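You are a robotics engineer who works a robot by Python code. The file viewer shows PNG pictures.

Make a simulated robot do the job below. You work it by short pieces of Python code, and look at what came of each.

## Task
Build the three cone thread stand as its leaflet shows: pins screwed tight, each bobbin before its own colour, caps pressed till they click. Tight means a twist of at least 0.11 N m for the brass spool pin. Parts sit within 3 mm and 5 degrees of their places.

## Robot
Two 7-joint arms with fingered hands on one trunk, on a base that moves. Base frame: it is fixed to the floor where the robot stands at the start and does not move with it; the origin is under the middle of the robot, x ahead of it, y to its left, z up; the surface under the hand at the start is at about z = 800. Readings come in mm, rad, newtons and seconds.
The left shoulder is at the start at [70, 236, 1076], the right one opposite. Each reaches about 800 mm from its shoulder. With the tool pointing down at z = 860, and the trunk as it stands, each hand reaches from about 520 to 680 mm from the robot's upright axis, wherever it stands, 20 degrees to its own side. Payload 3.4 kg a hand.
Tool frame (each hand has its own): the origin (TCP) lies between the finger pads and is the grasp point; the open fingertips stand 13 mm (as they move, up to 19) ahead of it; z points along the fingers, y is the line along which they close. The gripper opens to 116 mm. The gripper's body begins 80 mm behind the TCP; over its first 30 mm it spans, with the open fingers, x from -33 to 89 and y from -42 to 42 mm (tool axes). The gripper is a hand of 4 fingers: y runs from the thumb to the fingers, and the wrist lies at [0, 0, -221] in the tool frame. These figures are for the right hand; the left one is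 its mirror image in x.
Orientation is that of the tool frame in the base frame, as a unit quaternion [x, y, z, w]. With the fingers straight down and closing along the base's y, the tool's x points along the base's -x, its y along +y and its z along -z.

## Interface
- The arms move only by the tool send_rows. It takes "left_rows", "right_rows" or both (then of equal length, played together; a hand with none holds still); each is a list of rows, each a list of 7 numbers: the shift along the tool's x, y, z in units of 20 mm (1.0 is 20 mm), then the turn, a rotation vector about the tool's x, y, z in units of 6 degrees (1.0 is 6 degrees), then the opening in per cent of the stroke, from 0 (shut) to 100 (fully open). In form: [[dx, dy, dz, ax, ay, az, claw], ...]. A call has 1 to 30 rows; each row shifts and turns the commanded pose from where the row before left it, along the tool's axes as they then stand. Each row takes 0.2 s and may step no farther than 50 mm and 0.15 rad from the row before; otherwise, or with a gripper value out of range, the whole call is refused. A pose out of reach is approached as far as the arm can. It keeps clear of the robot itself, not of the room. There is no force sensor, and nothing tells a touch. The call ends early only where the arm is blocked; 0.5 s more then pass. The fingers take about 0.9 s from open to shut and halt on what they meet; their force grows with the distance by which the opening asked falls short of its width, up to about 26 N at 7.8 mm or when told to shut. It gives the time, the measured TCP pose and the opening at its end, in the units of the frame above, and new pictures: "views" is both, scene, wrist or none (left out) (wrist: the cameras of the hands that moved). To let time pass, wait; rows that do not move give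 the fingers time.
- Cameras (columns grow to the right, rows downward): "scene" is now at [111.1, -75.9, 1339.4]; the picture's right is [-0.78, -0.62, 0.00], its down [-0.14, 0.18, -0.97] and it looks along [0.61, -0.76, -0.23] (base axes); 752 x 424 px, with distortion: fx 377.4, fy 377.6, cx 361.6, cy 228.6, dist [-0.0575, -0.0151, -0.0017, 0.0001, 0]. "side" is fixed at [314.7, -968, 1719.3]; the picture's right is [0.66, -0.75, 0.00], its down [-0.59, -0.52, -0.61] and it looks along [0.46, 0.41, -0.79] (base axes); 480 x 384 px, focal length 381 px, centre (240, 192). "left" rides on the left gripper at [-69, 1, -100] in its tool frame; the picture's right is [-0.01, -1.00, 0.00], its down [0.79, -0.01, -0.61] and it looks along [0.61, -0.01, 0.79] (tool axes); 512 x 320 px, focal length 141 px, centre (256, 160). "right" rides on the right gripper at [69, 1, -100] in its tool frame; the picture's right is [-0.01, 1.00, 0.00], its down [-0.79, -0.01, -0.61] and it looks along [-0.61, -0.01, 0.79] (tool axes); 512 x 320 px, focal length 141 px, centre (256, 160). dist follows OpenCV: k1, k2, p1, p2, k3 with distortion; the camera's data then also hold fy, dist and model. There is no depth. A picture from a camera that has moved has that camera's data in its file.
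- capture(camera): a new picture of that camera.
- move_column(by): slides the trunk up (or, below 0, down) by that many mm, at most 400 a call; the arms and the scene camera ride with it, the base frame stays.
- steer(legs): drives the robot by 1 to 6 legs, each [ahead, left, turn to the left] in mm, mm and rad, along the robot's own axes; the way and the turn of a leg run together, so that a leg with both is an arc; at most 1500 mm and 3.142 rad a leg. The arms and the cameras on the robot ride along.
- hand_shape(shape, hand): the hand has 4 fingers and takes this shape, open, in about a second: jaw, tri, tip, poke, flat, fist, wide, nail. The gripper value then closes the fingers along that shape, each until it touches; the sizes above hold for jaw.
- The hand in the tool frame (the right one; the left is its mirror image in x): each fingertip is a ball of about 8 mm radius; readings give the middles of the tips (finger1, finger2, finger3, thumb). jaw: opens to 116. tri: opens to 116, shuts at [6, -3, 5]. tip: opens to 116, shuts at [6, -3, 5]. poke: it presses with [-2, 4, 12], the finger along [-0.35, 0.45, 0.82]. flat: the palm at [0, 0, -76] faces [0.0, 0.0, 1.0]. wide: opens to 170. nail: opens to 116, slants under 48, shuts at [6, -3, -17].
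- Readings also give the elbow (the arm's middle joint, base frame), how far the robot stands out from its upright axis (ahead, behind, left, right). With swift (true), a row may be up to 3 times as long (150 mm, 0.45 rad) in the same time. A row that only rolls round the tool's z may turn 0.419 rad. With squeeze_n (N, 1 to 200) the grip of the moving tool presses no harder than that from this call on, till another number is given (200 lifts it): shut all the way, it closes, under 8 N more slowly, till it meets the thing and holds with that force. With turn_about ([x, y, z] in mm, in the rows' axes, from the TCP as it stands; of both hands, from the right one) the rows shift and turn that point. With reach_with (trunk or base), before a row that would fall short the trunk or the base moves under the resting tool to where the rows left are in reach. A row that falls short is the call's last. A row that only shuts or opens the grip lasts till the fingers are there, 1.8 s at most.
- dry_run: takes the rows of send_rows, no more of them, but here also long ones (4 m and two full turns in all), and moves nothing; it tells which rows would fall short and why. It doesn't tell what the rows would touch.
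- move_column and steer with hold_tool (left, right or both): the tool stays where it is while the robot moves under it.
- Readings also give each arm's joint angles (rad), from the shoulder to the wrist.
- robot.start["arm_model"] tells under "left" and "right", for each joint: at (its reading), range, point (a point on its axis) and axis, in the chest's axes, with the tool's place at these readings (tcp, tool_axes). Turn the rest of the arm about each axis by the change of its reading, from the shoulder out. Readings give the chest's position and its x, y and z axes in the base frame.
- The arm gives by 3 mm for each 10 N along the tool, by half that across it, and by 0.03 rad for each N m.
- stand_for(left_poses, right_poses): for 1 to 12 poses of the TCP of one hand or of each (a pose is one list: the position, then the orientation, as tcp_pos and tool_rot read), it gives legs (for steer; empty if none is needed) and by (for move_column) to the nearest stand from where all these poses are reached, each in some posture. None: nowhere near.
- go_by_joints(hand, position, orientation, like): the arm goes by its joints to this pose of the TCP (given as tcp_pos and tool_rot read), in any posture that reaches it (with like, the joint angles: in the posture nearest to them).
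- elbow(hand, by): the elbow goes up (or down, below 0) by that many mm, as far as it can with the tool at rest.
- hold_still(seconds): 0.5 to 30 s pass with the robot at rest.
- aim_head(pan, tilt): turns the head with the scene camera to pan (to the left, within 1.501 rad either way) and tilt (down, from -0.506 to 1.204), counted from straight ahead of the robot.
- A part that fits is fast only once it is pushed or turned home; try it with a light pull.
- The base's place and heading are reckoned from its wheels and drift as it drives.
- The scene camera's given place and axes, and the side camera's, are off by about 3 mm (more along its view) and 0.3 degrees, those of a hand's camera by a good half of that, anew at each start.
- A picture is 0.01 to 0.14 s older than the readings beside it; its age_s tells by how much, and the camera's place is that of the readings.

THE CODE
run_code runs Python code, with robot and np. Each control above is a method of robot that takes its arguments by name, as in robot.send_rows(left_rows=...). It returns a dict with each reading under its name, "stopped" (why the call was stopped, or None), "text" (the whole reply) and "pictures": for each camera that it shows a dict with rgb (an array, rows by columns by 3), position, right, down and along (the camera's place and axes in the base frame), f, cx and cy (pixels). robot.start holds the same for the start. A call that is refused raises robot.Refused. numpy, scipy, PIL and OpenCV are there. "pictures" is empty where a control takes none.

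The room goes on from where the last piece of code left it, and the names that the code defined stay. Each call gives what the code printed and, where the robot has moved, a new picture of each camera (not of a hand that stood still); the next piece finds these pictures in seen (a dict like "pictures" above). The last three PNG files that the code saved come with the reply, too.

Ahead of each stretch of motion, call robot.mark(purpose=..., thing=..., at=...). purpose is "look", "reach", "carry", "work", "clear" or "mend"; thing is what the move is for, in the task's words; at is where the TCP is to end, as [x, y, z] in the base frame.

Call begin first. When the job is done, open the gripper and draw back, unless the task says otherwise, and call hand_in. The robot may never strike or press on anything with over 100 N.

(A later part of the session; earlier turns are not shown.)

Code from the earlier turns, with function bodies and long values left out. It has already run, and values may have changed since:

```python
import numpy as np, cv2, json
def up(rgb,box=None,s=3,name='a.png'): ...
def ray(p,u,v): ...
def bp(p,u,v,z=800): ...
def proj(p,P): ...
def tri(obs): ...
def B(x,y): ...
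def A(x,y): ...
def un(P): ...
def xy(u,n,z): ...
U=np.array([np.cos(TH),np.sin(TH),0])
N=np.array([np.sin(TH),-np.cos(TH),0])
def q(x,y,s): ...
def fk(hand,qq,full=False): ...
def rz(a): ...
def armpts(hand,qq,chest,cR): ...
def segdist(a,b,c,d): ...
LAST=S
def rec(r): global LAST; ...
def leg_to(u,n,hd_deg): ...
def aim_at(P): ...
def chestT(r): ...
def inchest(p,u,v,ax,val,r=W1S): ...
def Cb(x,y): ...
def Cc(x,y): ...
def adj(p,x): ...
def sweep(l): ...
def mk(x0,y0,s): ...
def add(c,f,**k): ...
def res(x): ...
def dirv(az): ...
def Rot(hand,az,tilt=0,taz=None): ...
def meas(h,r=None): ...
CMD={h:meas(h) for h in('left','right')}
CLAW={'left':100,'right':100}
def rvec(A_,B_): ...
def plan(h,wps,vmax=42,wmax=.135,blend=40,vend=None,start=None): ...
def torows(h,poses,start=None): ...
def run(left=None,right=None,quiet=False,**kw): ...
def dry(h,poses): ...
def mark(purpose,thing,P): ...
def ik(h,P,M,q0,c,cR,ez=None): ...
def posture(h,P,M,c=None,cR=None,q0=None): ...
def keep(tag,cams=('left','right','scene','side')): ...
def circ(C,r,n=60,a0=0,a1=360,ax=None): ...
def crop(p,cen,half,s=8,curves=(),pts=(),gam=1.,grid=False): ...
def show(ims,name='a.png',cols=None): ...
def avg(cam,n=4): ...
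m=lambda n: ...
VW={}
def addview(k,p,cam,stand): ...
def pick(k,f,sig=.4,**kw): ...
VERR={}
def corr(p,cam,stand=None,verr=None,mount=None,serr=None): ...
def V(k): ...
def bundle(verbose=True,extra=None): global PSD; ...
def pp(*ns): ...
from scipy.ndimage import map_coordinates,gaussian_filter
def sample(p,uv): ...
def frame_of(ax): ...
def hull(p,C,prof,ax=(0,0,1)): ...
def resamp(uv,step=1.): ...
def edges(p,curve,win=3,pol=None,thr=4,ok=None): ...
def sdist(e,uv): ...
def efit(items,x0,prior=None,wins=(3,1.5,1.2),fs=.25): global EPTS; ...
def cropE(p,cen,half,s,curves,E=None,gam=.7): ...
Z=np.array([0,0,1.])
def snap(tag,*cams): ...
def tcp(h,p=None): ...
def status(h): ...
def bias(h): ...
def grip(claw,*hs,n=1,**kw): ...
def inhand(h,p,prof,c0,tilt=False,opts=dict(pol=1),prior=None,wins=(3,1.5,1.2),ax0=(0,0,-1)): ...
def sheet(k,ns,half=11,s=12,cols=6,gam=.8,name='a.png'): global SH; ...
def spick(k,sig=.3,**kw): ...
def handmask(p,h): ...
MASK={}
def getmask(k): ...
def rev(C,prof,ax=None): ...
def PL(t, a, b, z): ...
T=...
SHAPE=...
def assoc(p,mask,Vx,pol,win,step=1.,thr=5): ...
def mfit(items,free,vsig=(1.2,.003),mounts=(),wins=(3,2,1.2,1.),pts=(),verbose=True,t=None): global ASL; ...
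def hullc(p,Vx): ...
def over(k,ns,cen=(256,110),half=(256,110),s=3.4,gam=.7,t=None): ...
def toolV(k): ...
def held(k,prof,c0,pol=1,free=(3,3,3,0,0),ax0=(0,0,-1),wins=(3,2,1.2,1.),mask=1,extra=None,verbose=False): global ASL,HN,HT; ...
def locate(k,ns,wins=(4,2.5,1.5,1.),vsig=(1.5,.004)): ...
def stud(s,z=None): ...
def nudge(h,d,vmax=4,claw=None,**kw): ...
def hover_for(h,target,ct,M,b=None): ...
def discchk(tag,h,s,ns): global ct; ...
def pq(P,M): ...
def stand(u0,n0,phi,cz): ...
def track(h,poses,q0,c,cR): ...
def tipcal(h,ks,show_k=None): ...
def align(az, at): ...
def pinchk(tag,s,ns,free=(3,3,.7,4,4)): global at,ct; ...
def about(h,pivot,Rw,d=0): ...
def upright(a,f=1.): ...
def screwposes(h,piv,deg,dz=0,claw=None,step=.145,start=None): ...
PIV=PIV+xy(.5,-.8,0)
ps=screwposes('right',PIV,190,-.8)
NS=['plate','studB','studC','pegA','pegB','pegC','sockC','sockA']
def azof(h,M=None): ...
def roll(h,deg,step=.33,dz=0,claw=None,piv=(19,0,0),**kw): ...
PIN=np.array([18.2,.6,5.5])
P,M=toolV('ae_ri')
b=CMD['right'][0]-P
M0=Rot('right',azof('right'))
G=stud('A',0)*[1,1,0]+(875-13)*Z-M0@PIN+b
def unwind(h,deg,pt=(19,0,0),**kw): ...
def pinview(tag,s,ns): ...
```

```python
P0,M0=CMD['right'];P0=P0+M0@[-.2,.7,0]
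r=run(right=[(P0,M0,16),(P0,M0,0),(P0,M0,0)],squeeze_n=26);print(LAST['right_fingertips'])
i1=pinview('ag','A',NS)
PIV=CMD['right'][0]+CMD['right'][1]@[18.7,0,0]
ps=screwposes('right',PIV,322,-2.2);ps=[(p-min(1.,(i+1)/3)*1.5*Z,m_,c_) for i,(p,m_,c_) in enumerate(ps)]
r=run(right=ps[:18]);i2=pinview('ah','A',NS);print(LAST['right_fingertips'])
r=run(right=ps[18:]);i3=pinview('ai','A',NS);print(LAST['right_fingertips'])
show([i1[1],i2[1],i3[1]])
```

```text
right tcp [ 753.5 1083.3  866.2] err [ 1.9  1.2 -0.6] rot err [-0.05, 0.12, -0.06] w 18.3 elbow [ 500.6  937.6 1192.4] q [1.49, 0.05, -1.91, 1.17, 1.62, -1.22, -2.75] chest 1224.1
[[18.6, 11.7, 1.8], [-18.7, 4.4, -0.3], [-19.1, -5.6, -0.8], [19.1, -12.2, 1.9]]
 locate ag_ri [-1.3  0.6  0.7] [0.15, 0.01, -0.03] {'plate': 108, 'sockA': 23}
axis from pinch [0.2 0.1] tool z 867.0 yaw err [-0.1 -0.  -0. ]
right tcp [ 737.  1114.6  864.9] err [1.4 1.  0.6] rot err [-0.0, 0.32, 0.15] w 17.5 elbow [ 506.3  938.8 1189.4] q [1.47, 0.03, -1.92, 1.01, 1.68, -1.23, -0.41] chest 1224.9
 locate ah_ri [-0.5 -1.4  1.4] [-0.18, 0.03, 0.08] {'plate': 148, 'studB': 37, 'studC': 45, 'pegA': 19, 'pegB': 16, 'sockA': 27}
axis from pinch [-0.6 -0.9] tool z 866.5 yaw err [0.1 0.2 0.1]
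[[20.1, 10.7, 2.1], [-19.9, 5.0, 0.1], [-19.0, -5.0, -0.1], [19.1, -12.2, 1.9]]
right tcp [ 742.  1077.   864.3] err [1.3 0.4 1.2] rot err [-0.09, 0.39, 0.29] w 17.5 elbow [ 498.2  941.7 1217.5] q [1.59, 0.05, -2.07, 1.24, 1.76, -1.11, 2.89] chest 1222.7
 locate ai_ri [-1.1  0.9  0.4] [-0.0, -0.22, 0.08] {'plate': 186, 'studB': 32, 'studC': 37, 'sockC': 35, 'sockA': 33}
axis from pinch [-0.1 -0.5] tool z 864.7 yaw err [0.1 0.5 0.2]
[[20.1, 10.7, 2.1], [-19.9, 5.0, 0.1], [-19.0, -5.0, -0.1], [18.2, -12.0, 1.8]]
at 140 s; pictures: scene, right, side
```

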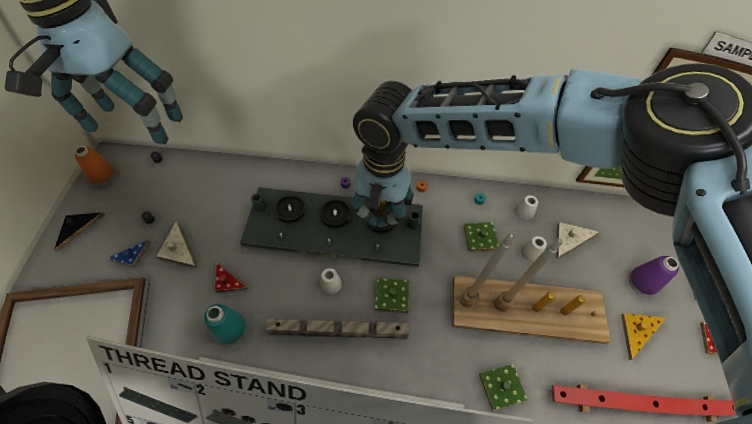

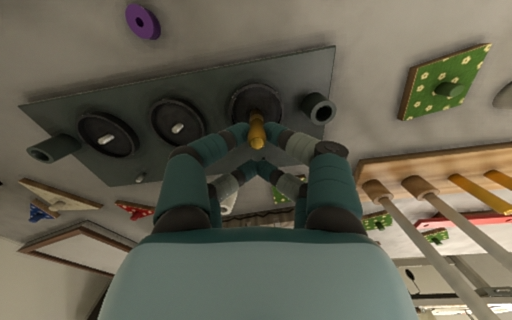

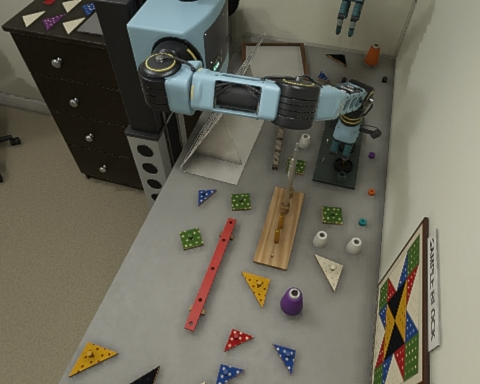

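View /workdir/runs/start0/a.png

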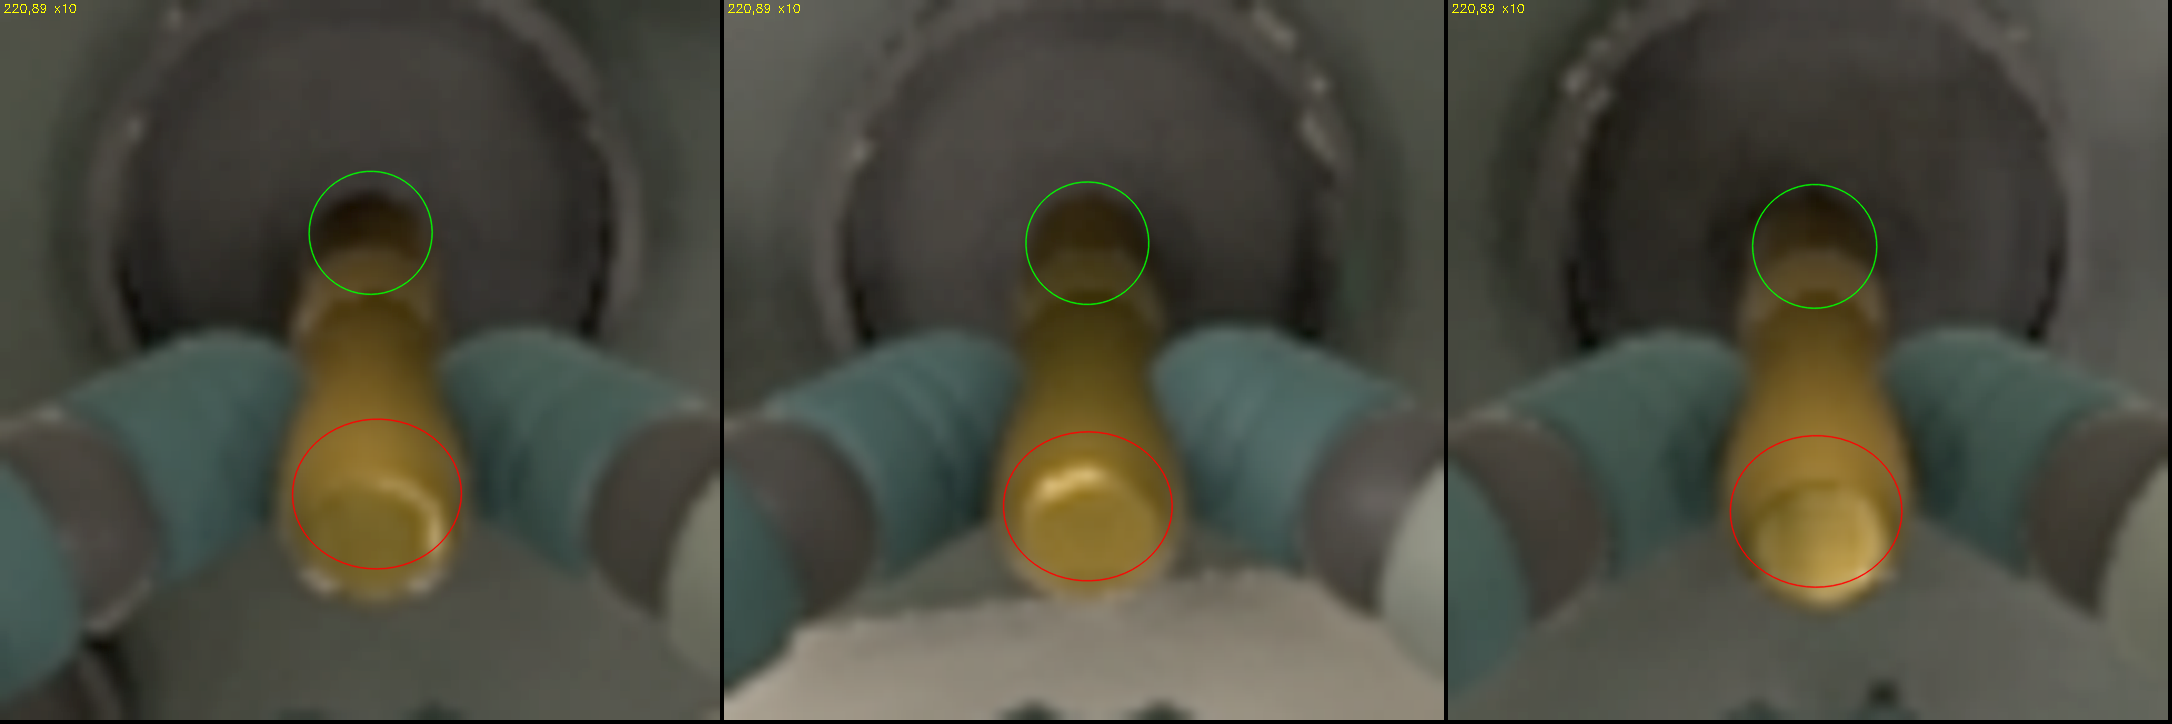

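```python
def topheight(k,s):
    p=V(k);out=[]
    for du in(-2,-1,0,1,2):
        c_=proj(p,stud(s,76));v=np.arange(c_[1]+2,c_[1]+15,.1);uv=np.stack([np.full_like(v,c_[0]+du),v],1);sm=sample(p,uv);y=sm[:,0]-sm[:,2];g=-np.gradient(gaussian_filter(y,3));out.append(v[g.argmax()]+du*du/16)
    ve=np.median(out);hs=np.arange(68,86,.05)
    far=[proj(p,np.vstack([circ(stud(s,h-.2),5.6,40),circ(stud(s,h-1.2),6.5,40)]))[:,1].max() for h in hs]
    return round(float(np.interp(ve,far,hs)),1)
def fingerv(k):
    p=VW[k][0];o=[]
    for us in(np.arange(238,247),np.arange(269,278)):
        vs=[]
        for u_ in us:
            v=np.arange(117,127,.1);sm=sample(p,np.stack([np.full_like(v,u_+.5),v],1));y=sm[:,1]+sm[:,2]-2*sm[:,0];g=np.gradient(gaussian_filter(y,3));vs.append(v[g.argmax()])
        o.append(np.mean(vs))
    return round(o[0]-o[1],2)
for k in('aa','ab','ac','ad','ae','af','ag','ah','ai'): print(k,topheight(k+'_ri','A'),'tool z',toolV(k+'_ri')[0][2].round(1),'finger skew px',fingerv(k+'_ri'))
show([crop(V(k+'_ri'),(257,135),(45,25),8,gam=.6) for k in('ae','ag','ah','ai')],'c.png',2)
```

```text
aa 85.8 tool z 878.0 finger skew px 0.27
ab 82.3 tool z 873.0 finger skew px 0.38
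ac 77.5 tool z 869.6 finger skew px 0.61
ad 77.7 tool z 869.1 finger skew px 0.69
ae 77.8 tool z 867.7 finger skew px 0.42
af 79.1 tool z 868.2 finger skew px 0.79
ag 78.9 tool z 867.0 finger skew px 0.34
ah 76.7 tool z 866.5 finger skew px 0.33
ai 76.8 tool z 864.7 finger skew px 0.18
at 140 s; pictures: c.png
```

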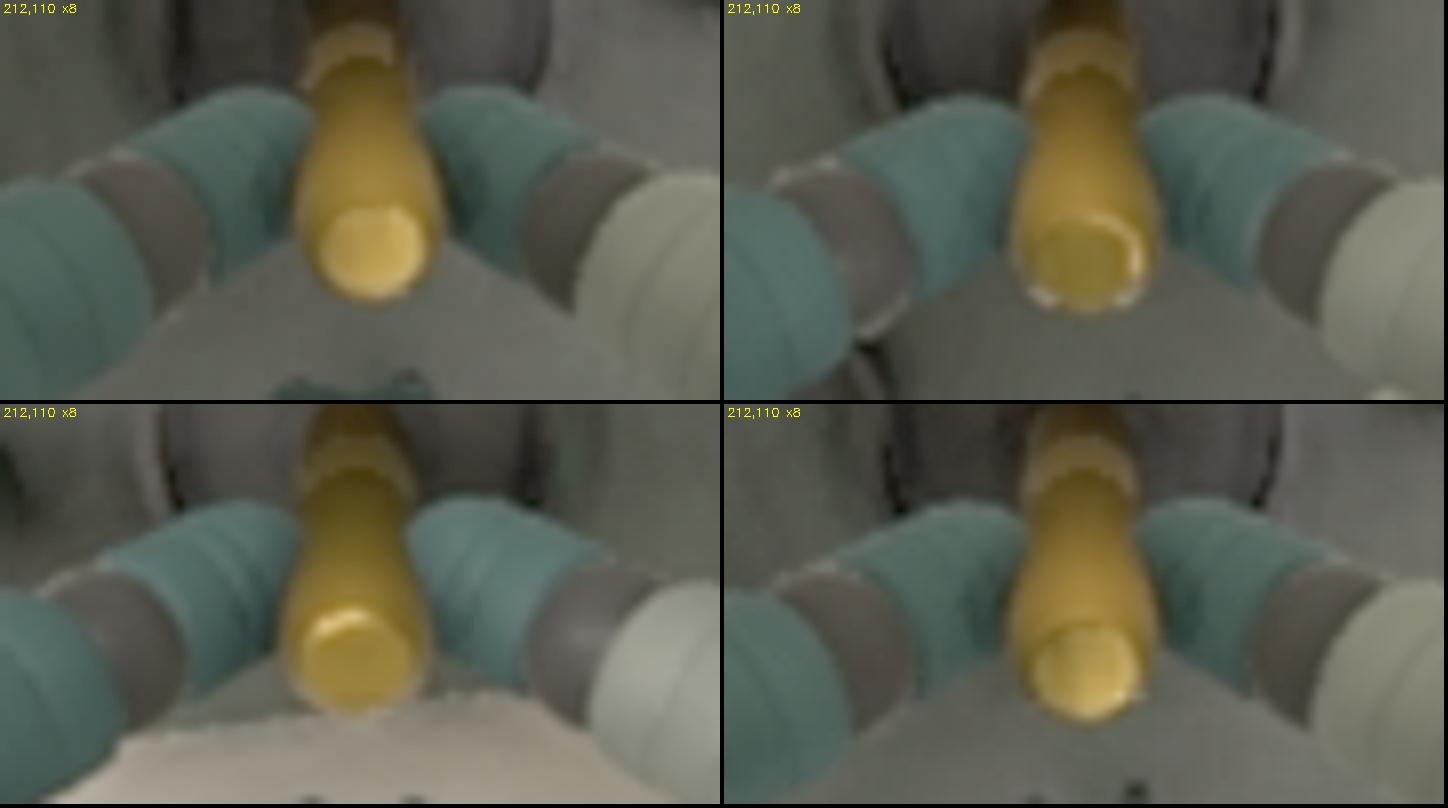

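```python
HL=[]
def look(tag,s):
    snap(tag,'right');k=tag+'_ri';mfit({k:NS},{},vsig=(1.5,.004),wins=(4,2.5,1.5,1.),verbose=False);P,M=toolV(k)
    e=np.degrees(rvec(CMD['right'][1],M));off=(M.T@(stud(s,62)-P)-PIN)[:2]
    print(f'{tag}: az {azof("right"):.0f} top {topheight(k,s)} toolz {P[2]:.1f} (cmd {CMD["right"][0][2]:.1f}) yaw {e[2]:.2f} q7 {LAST["right_joint angles"][6]} off {off} w {LAST["right_grip_width"]} tipz {LAST["right_fingertips"][0][2]}');return off
def letgo(dz=1.5):
    P0,M0=CMD['right'];return run(right=[(P0+dz/2*Z,M0,20),(P0+dz*Z,M0,24)],quiet=True)
def stroke(s,tag,deg=322,press=1.5,feed=1.,split=True):
    off=look(tag+'0',s);P0,M0=CMD['right'];P0=P0+M0@np.r_[.7*off,0]
    run(right=[(P0,M0,0)]*2,squeeze_n=26,quiet=True)
    piv=P0+M0@[18.7,0,0];ps=screwposes('right',piv,deg,-feed);ps=[(p-min(1.,(i+1)/3)*press*Z,m_,c_) for i,(p,m_,c_) in enumerate(ps)]
    run(right=ps,quiet=True);look(tag+'1',s)
look('ai2','A');letgo(2.5);look('aj','A')
unwind('right',322,quiet=True)
stroke('A','ak')
```

```text
ai2: az -8 top 76.8 toolz 864.7 (cmd 863.1) yaw 0.21 q7 2.892 off [-0.1 -0.5] w 17.5 tipz 2.1
aj: az -8 top 76.8 toolz 864.2 (cmd 865.6) yaw 0.12 q7 2.885 off [-0.2 -0.3] w 25.3 tipz 2.7
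ak0: az -46 top 78.0 toolz 864.1 (cmd 865.6) yaw -0.03 q7 -2.754 off [1.1 0.4] w 26.8 tipz 3.5
ak1: az -8 top 76.1 toolz 862.2 (cmd 863.1) yaw -0.26 q7 2.873 off [-0.3 -0.4] w 7.5 tipz 4.4
at 157 s; pictures: scene, right, side
```

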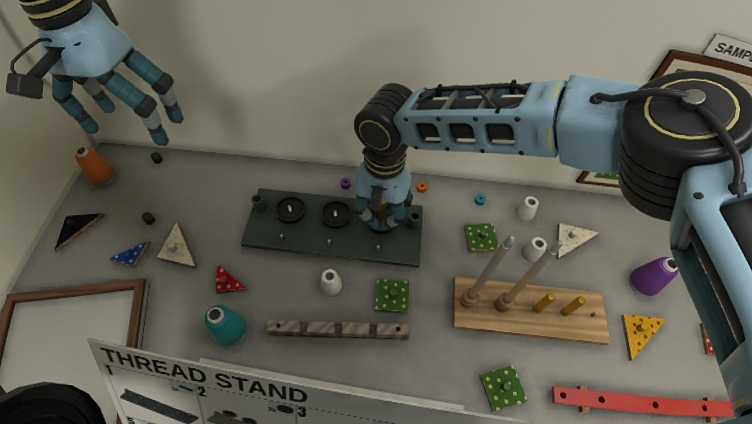

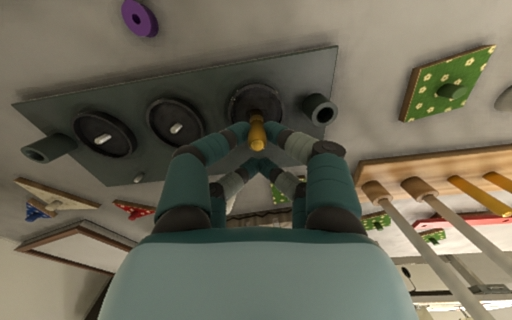

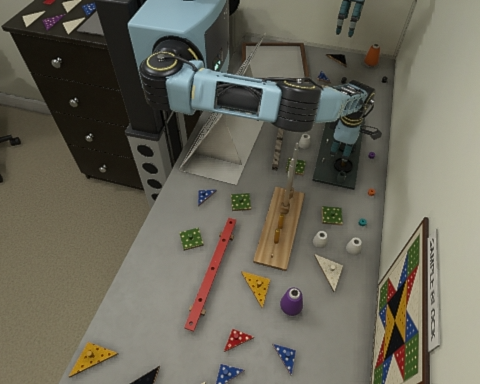

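```python
print(LAST['right_fingertips'],LAST['right_joint angles'])
P0,M0=CMD['right'];run(right=[(P0,M0,20),(P0,M0,24)],quiet=True);look('al','A');print(LAST['right_fingertips'],LAST['right_joint angles'])
show([crop(V(k+'_ri'),(257,125),(45,40),7,gam=.55) for k in('aj','ak1','al')],'c.png')
```

```text
[[19.5, 10.6, 4.4], [-19.4, 5.9, 4.2], [-19.3, -2.8, 5.1], [19.1, -11.2, 3.2]] [1.567, 0.059, -2.047, 1.227, 1.74, -1.124, 2.873]
al: az -8 top 76.2 toolz 863.0 (cmd 863.1) yaw -0.25 q7 2.871 off [ 0.1 -0.9] w 28.7 tipz 4.8
[[19.8, 20.3, 4.8], [-19.1, 21.1, 3.8], [-19.0, -20.4, 4.3], [19.0, -21.2, 4.2]] [1.567, 0.059, -2.047, 1.227, 1.742, -1.126, 2.871]
at 159 s; pictures: scene, right, side, c.png
```

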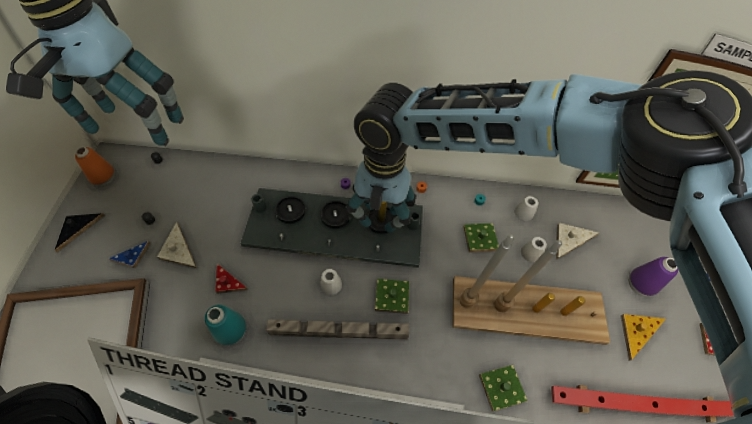

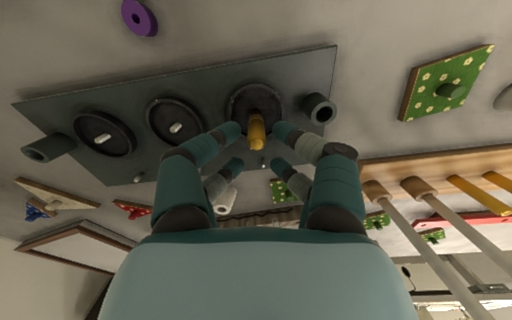

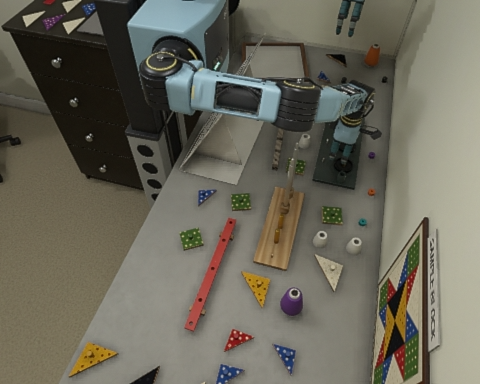

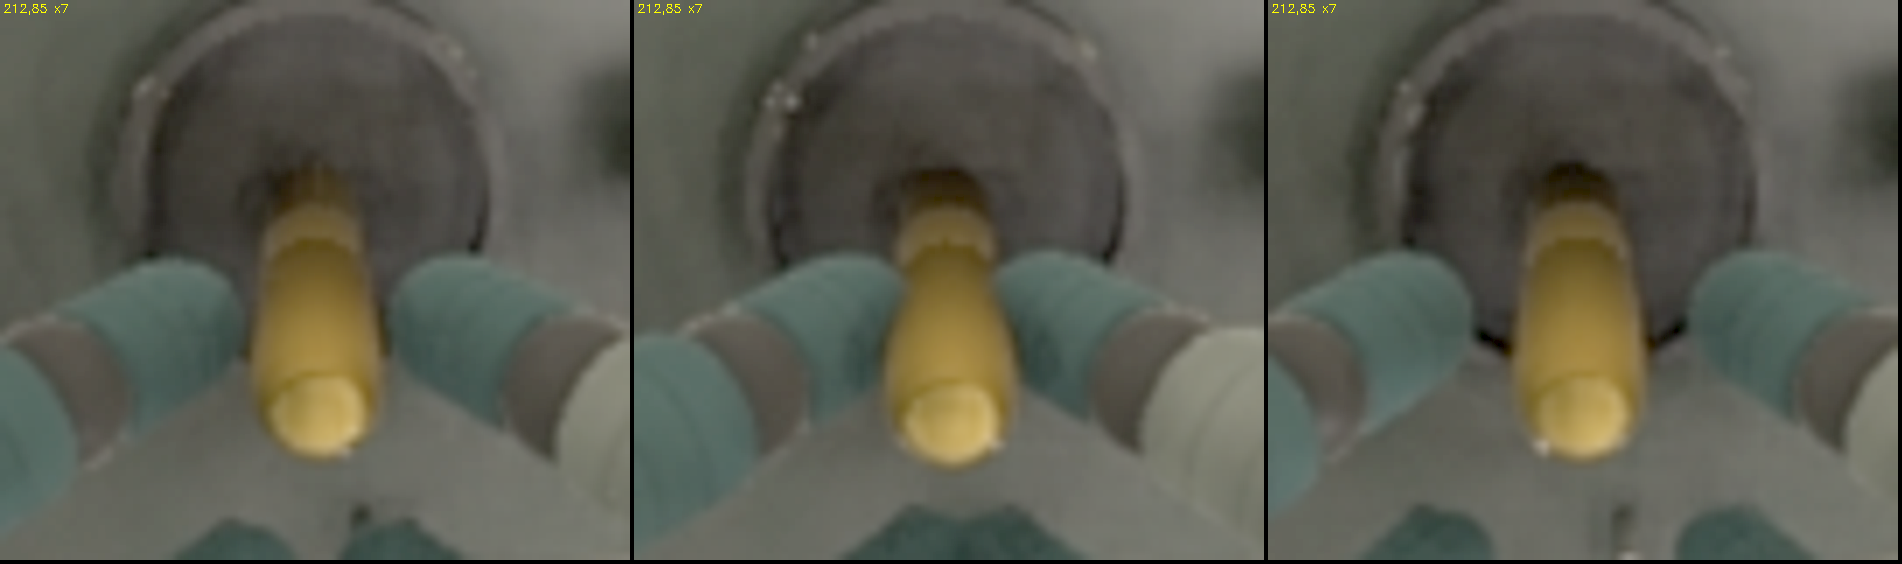

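```python
def stroke(s,tag,deg=322,press=1.2,feed=.8):
    off=look(tag+'0',s);P0,M0=CMD['right'];P0=P0+M0@np.r_[.7*off,0]
    run(right=[(P0,M0,0)]*2,squeeze_n=200,quiet=True)
    piv=P0+M0@[18.7,0,0];ps=screwposes('right',piv,deg,-feed);ps=[(p-min(1.,(i+1)/3)*press*Z,m_,c_) for i,(p,m_,c_) in enumerate(ps)]
    run(right=ps,quiet=True);look(tag+'1',s);print(LAST['right_fingertips'])
CMD0=CMD['right']
piv=CMD['right'][0]+CMD['right'][1]@np.array([19.,0,0]);ps=screwposes('right',piv,-322,2.5,step=.29);run(right=ps+[ps[-1]],swift=True,quiet=True)
stroke('A','am')
```

```text
am0: az -46 top 76.5 toolz 865.6 (cmd 865.6) yaw -0.20 q7 -2.756 off [0.8 0.4] w 29.4 tipz 4.8
am1: az -8 top 75.0 toolz 863.1 (cmd 863.6) yaw -0.28 q7 2.878 off [-2.  -0.7] w 7.6 tipz 3.9
[[18.9, 10.6, 3.9], [-19.3, 3.5, 3.6], [-19.3, -5.1, 3.6], [18.6, -11.5, 3.3]]
at 175 s; pictures: scene, right, side
```

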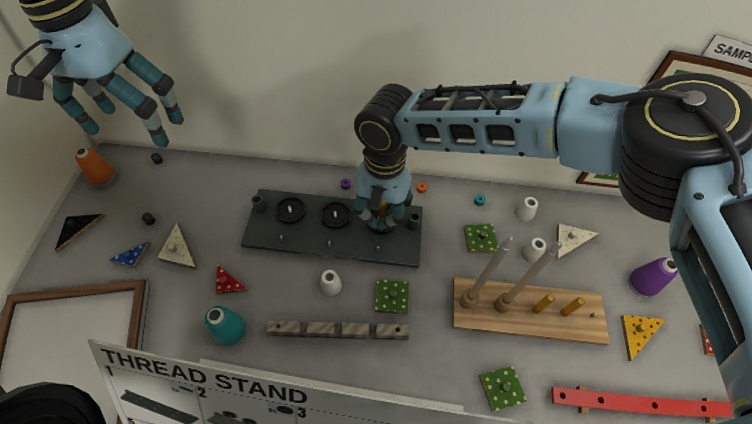

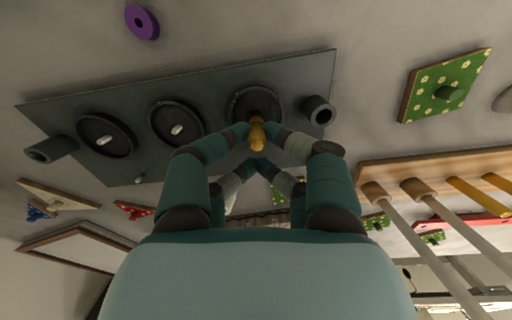

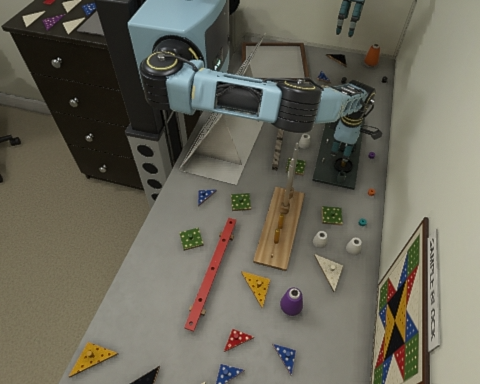

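```python
P0,M0=CMD['right'];run(right=[(P0,M0,20),(P0,M0,24)],quiet=True);look('an','A')
print(un(VERR['an_ri'][:3]),np.degrees(VERR['an_ri'][3:]))
def platechk(tag):
    snap(tag,'side');k=tag+'_si';a=np.asarray(VW['aa_si'][0]['rgb'],float);b=np.asarray(VW[k][0]['rgb'],float)
    return [crop(VW['aa_si'][0],(338,160),(30,32),9,gam=.7),crop(VW[k][0],(338,160),(30,32),9,gam=.7)]
show(platechk('an')+[crop(V('an_ri'),(257,125),(36,36),8,gam=.55,curves=[circ(stud('A',73.7),T['pR']-.3),circ(stud('A',15.4),T['pR'])])],'c.png')
```

```text
an: az -8 top 75.3 toolz 863.6 (cmd 863.6) yaw -0.32 q7 2.876 off [ 0.2 -0.4] w 26.8 tipz 4.1
[-0.2  0.8  0.2] [ 0.  -0.1 -0.2]
at 176 s; pictures: scene, right, side, c.png
```

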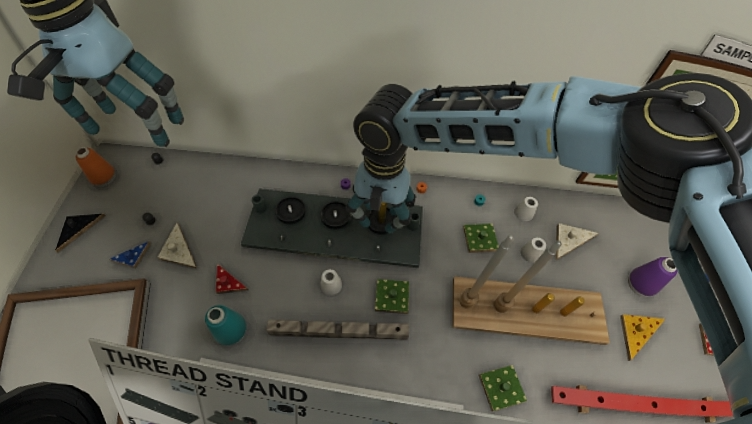

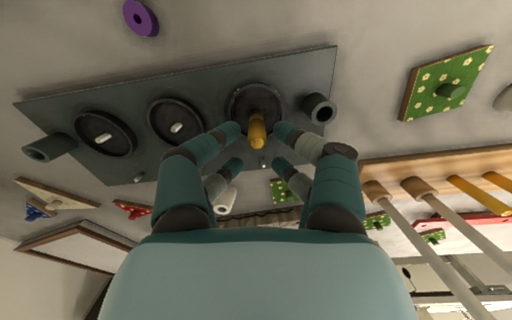

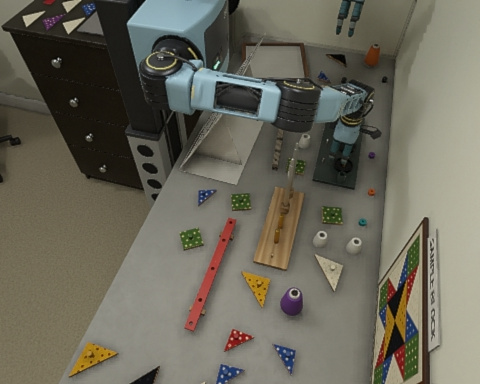

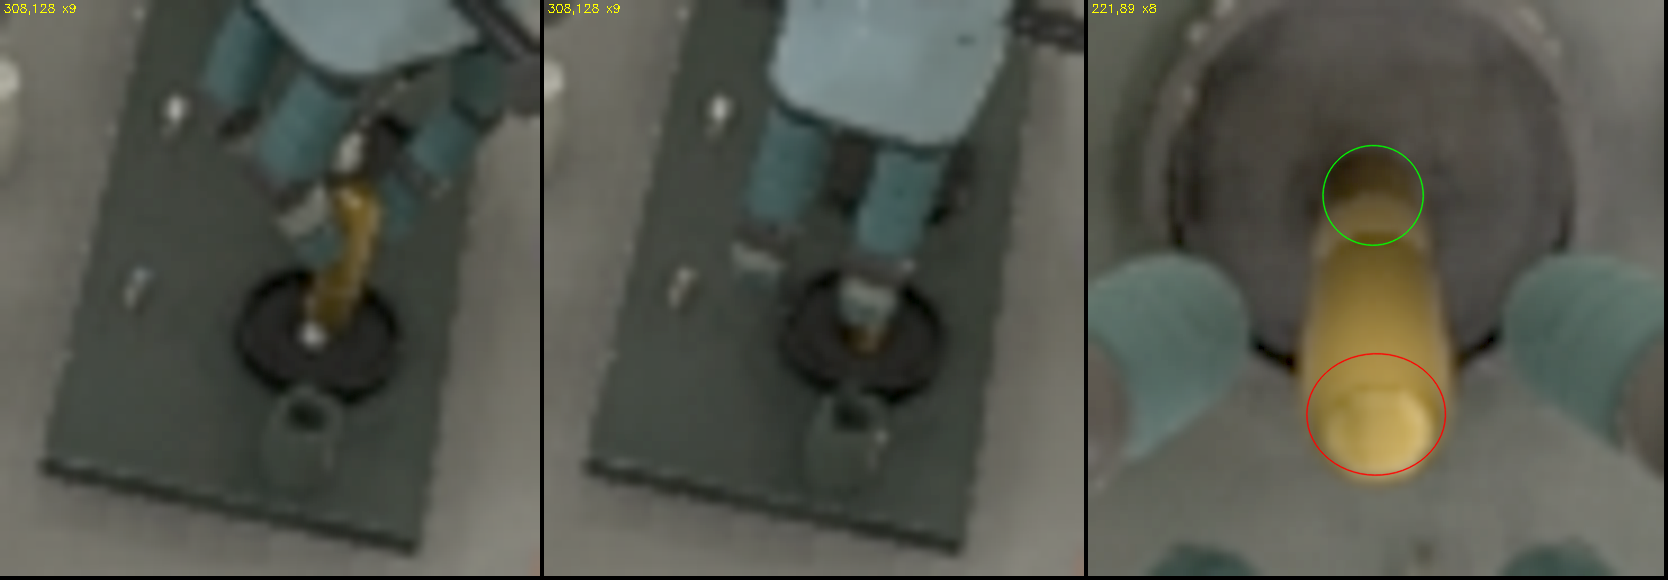

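```python
def again(s,tag,rise=2.,deg=322):
    piv=CMD['right'][0]+CMD['right'][1]@np.array([19.,0,0]);ps=screwposes('right',piv,-deg,rise,step=.29);run(right=ps+[ps[-1]],swift=True,quiet=True)
    stroke(s,tag,deg)
    P0,M0=CMD['right'];run(right=[(P0,M0,20),(P0,M0,24)],quiet=True);look(tag+'2',s)
again('A','ao',1.5)
```

```text
ao0: az -46 top 75.8 toolz 866.2 (cmd 865.1) yaw 0.05 q7 -2.749 off [ 0.2 -0.6] w 26.8 tipz 4.7
ao1: az -8 top 74.1 toolz 863.7 (cmd 863.1) yaw -0.70 q7 2.88 off [-0.2 -0.7] w 6.1 tipz 3.6
[[19.5, 10.8, 3.6], [-19.0, 5.0, 4.1], [-19.4, -5.5, 4.1], [18.1, -11.3, 3.8]]
ao2: az -8 top 74.1 toolz 864.1 (cmd 863.1) yaw -0.59 q7 2.878 off [ 0.8 -0.4] w 28.8 tipz 4.9
at 193 s; pictures: scene, side
```

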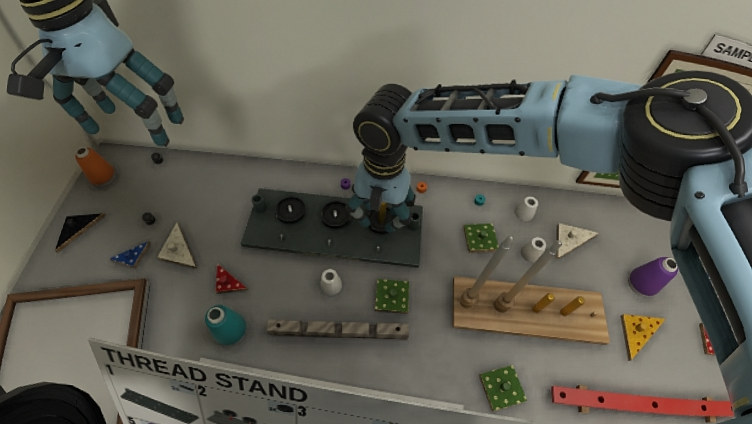

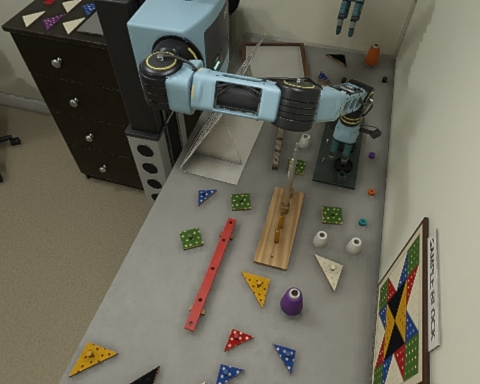

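```python
for k in('ai','aj','al','an','ao1','ao2'): print(k,un(VERR[k+'_ri'][:3]),np.degrees(VERR[k+'_ri'][3:]).round(2).tolist())
def tabl(k,box,z,s=3):  # top view of the plane z
    p=V(k);us=np.arange(box[0],box[1],1/s)[::-1];ns=np.arange(box[2],box[3],1/s)[::-1];uu,nn=np.meshgrid(us,ns)
    P=uu[...,None]*U+nn[...,None]*N+z*Z;uv=proj(p,P.reshape(-1,3)).reshape(*uu.shape,2)-.5
    return cv2.remap(np.asarray(p['rgb'],np.float32),uv[...,0].astype(np.float32),uv[...,1].astype(np.float32),cv2.INTER_CUBIC)
for box,z in[((505,585,1050,1130),809),((800,845,1160,1205),810)]:
    ref=tabl('an_ri',box,z).mean(2)
    for k in('al','ao1','ao2'):
        b=tabl(k+'_ri',box,z).mean(2);w=np.eye(2,3,dtype=np.float32);_,w=cv2.findTransformECC(ref,b,w,cv2.MOTION_TRANSLATION);print(box,k,(w[:,2]/3).round(2).tolist())
show(platechk('ao2'),'c.png')
```

```text
ai [-1.1  0.9  0.4] [-0.0, -0.22, 0.08]
aj [-1.1  0.3 -0.1] [0.05, -0.23, -0.19]
al [-0.7  1.1 -0. ] [-0.0, -0.13, -0.13]
an [-0.2  0.8  0.2] [0.0, -0.14, -0.18]
ao1 [-0.9  1.1 -0.2] [0.11, -0.31, 0.13]
ao2 [-0.6  1.3  0.2] [0.0, -0.2, -0.17]
(505, 585, 1050, 1130) al [-0.3199999928474426, 0.10000000149011612]
(505, 585, 1050, 1130) ao1 [-0.17000000178813934, -0.3400000035762787]
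(505, 585, 1050, 1130) ao2 [-0.3499999940395355, -0.27000001072883606]
(800, 845, 1160, 1205) al [0.05000000074505806, 0.1599999964237213]
(800, 845, 1160, 1205) ao1 [0.17000000178813934, 0.009999999776482582]
(800, 845, 1160, 1205) ao2 [-0.05999999865889549, 0.6700000166893005]
at 193 s; pictures: c.png
```

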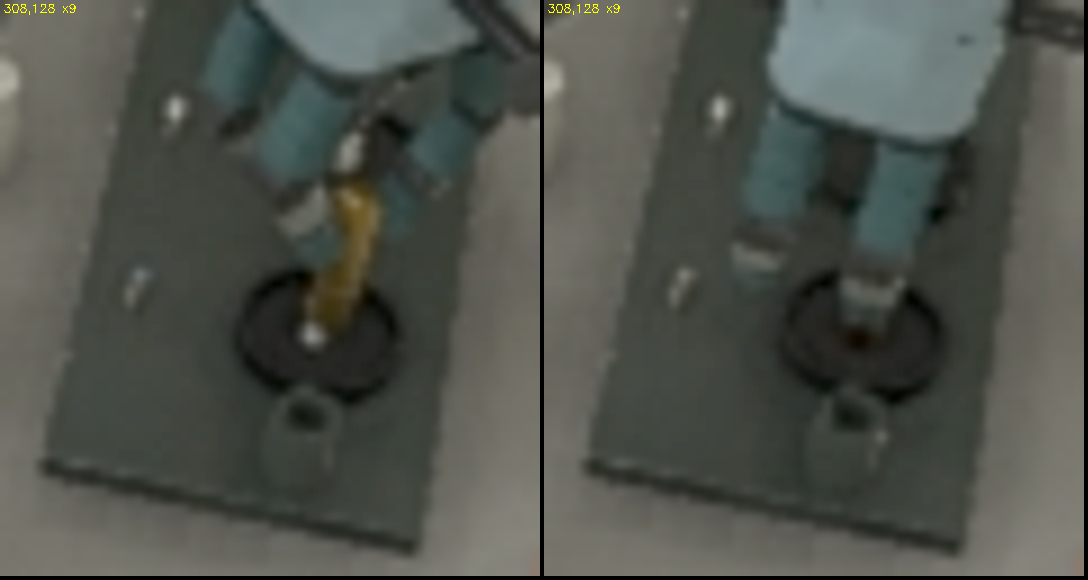

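```python
again('A','ap',1.5)
show([crop(V(k+'_ri'),(257,125),(36,36),8,gam=.55,curves=[circ(stud('A',73.7),T['pR']-.3),circ(stud('A',15.4),T['pR'])]) for k in('an','ao2','ap2')],'c.png')
```

```text
ap0: az -46 top 75.0 toolz 865.9 (cmd 864.6) yaw -0.57 q7 -2.766 off [0.1 0.7] w 29.2 tipz 4.9
ap1: az -8 top 72.4 toolz 865.8 (cmd 862.6) yaw -0.00 q7 2.876 off [10.9 -5.8] w 0.0 tipz 2.8
[[19.5, 6.6, 2.8], [-19.1, 4.7, 4.8], [-19.7, -6.0, 5.6], [16.3, -1.4, 2.0]]
ap2: az -8 top 69.3 toolz 865.1 (cmd 862.6) yaw 0.56 q7 2.876 off [ 5.9 -2.6] w 27.2 tipz 4.1
at 211 s; pictures: scene, side, c.png
```

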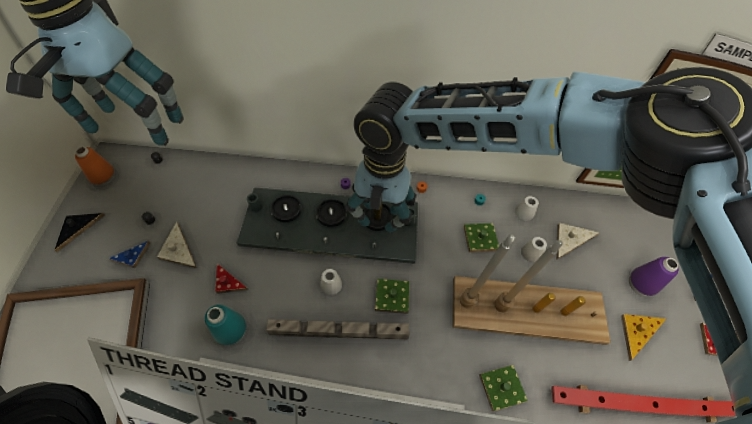

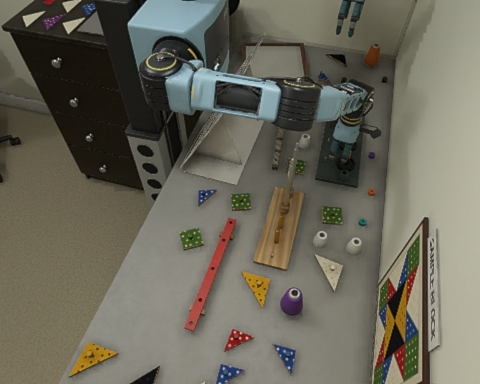

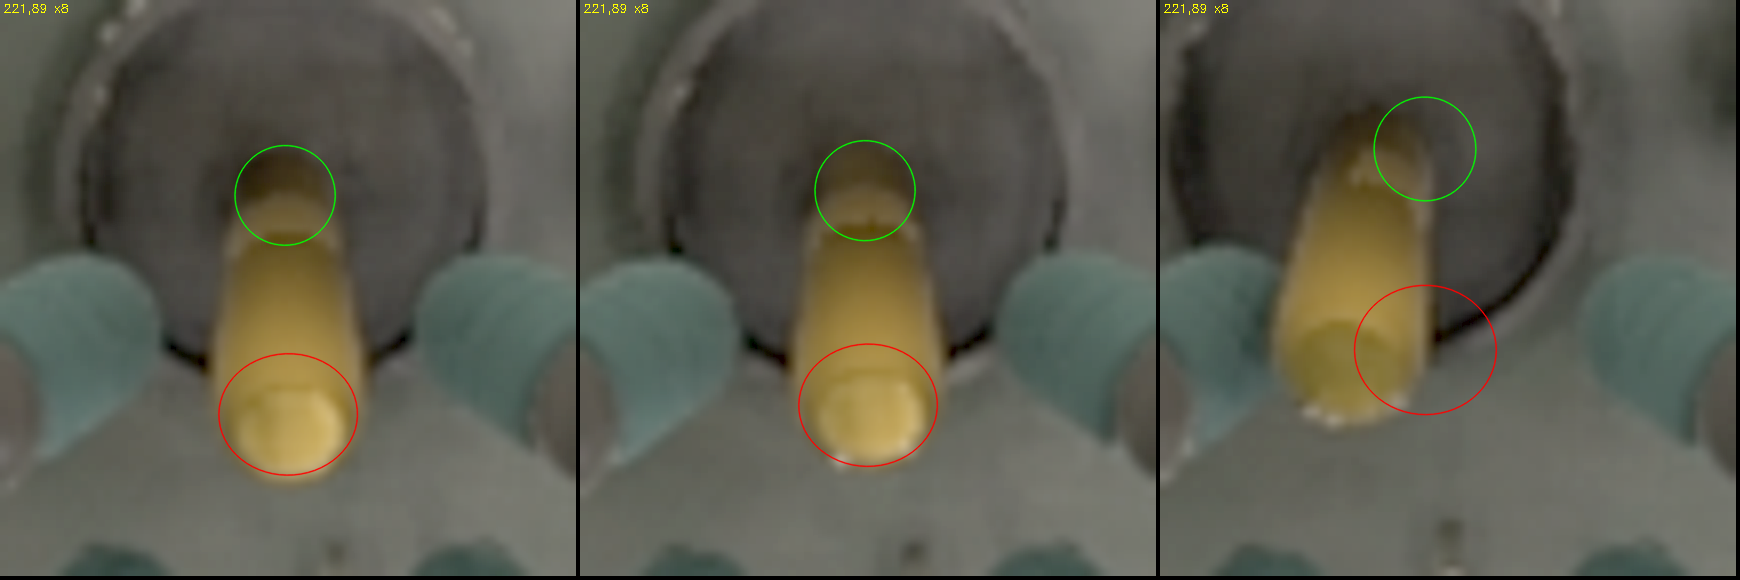

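```python
T_old=dict(T)
VERR['ap2_ri']=np.mean([VERR[k+'_ri'] for k in('ai','aj','al','an','ao1','ao2')],0);k=fixview('ap2_ri')
T['pu']+=8;T['pn']+=4
mfit({k:NS},dict(pu=8,pn=8,pyaw=3),vsig=(.2,.0005),wins=(8,6,4,2.5,1.5,1.))
i1=over(k,NS,s=3)
look('aq','A')
show([i1,crop(V('aq_ri'),(250,120),(36,36),8,gam=.55,curves=[circ(stud('A',73.7),T['pR']-.3),circ(stud('A',15.4),T['pR'])])],'c.png',1)
```

```text
Traceback (most recent call last):
  File "code73", line 3, in <module>
    VERR['ap2_ri']=np.mean([VERR[k+'_ri'] for k in('ai','aj','al','an','ao1','ao2')],0);k=fixview('ap2_ri')
                                                                                          ^^^^^^^
NameError: name 'fixview' is not defined
at 211 s; pictures: none, as the robot has not moved
```

```python
def fixview(k):
    p,cam,st=VW[k];VW[k+'!']=(dict(corr(p,cam,st,VERR[k],np.zeros(6))),cam,None);MASK[k+'!']=getmask(k);VERR[k+'!']=np.zeros(6);return k+'!'
k=fixview('ap2_ri')
T['pu']+=8;T['pn']+=4
mfit({k:NS},dict(pu=8,pn=8,pyaw=3),vsig=(.2,.0005),wins=(8,6,4,2.5,1.5,1.))
i1=over(k,NS,s=3)
look('aq','A')
show([i1,crop(V('aq_ri'),(250,120),(36,36),8,gam=.55,curves=[circ(stud('A',73.7),T['pR']-.3),circ(stud('A',15.4),T['pR'])])],'c.png',1)
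```

```text
med 0.16 n 274 pu=835.66±0.24 pn=1098.92±0.22 pyaw=-1.46±0.04
  verr ap2_ri! [-0.   0.   0.2] [0.02, -0.02, -0.0]
aq: az -8 top 74.5 toolz 865.2 (cmd 862.6) yaw -0.63 q7 2.876 off [ 5.  -9.4] w 27.2 tipz 4.1
at 211 s; pictures: c.png
```

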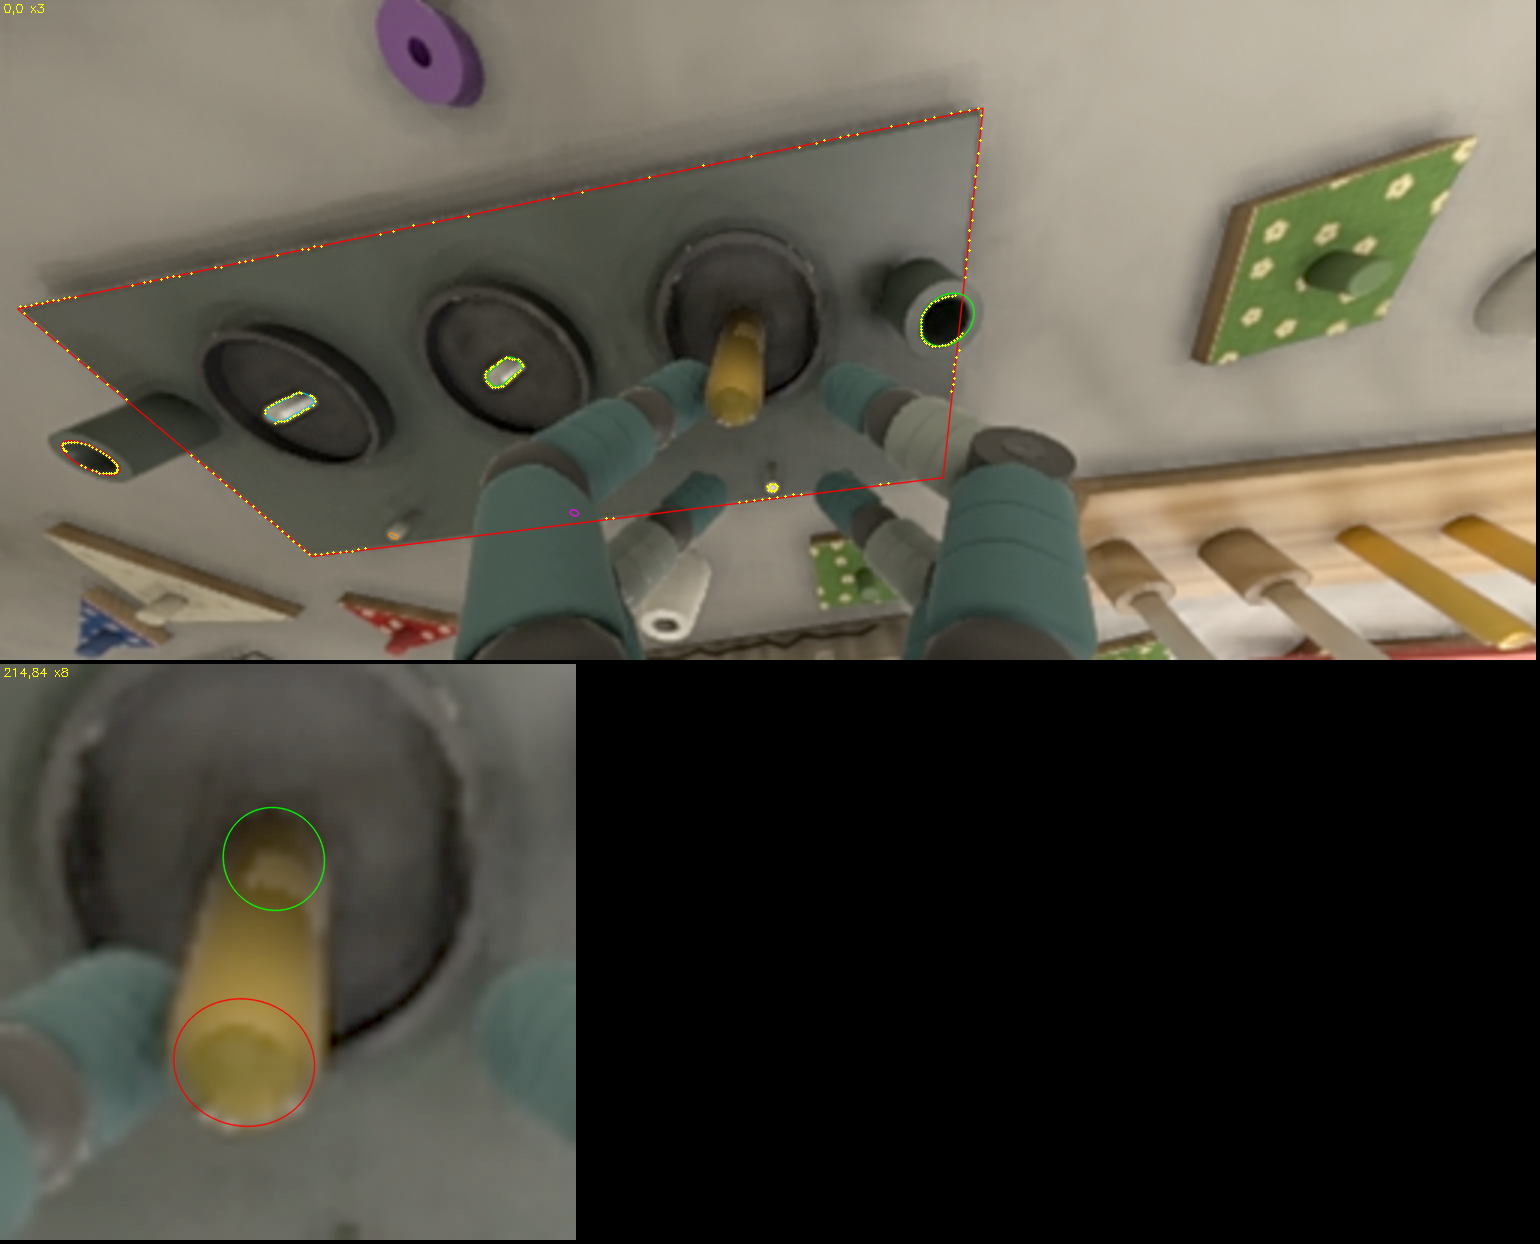

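```python
P0,M0=CMD['right'];P1=P0+M0@[5,-9.4,0]+2*Z
run(right=[((P0+P1)/2,M0,24),(P1,M0,24)],quiet=True)
unwind('right',195,quiet=True)
off=look('ar0','A');P0,M0=CMD['right'];P0=P0+M0@np.r_[.7*off,0]
run(right=[(P0,M0,0)]*2,squeeze_n=200,quiet=True);look('ar1','A')
run(right=screwposes('right',P0+M0@[18.7,0,0],28,0,step=.09),quiet=True);look('ar2','A');q_a=LAST['right_joint angles']
P0,M0=CMD['right'];run(right=[(P0,M0,20),(P0,M0,24)],quiet=True);look('ar3','A');print(q_a,LAST['right_joint angles'])
```

```text
ar0: az -173 top 74.0 toolz 867.0 (cmd 864.6) yaw -0.49 q7 -0.712 off [ 0.8 -0.6] w 28.9 tipz 4.1
ar1: az -173 top 73.8 toolz 866.7 (cmd 864.6) yaw -0.47 q7 -0.71 off [1.7 0.3] w 7.6 tipz 3.7
ar2: az 159 top 73.9 toolz 866.7 (cmd 864.6) yaw -0.87 q7 -0.222 off [2.3 0.2] w 7.6 tipz 3.7
ar3: az 159 top 74.2 toolz 867.8 (cmd 864.6) yaw -0.61 q7 -0.22 off [ 0.5 -0.1] w 27.2 tipz 5.3
[1.459, 0.005, -1.904, 0.963, 1.667, -1.234, -0.222] [1.459, 0.005, -1.902, 0.962, 1.67, -1.236, -0.22]
at 220 s; pictures: scene, right, side
```

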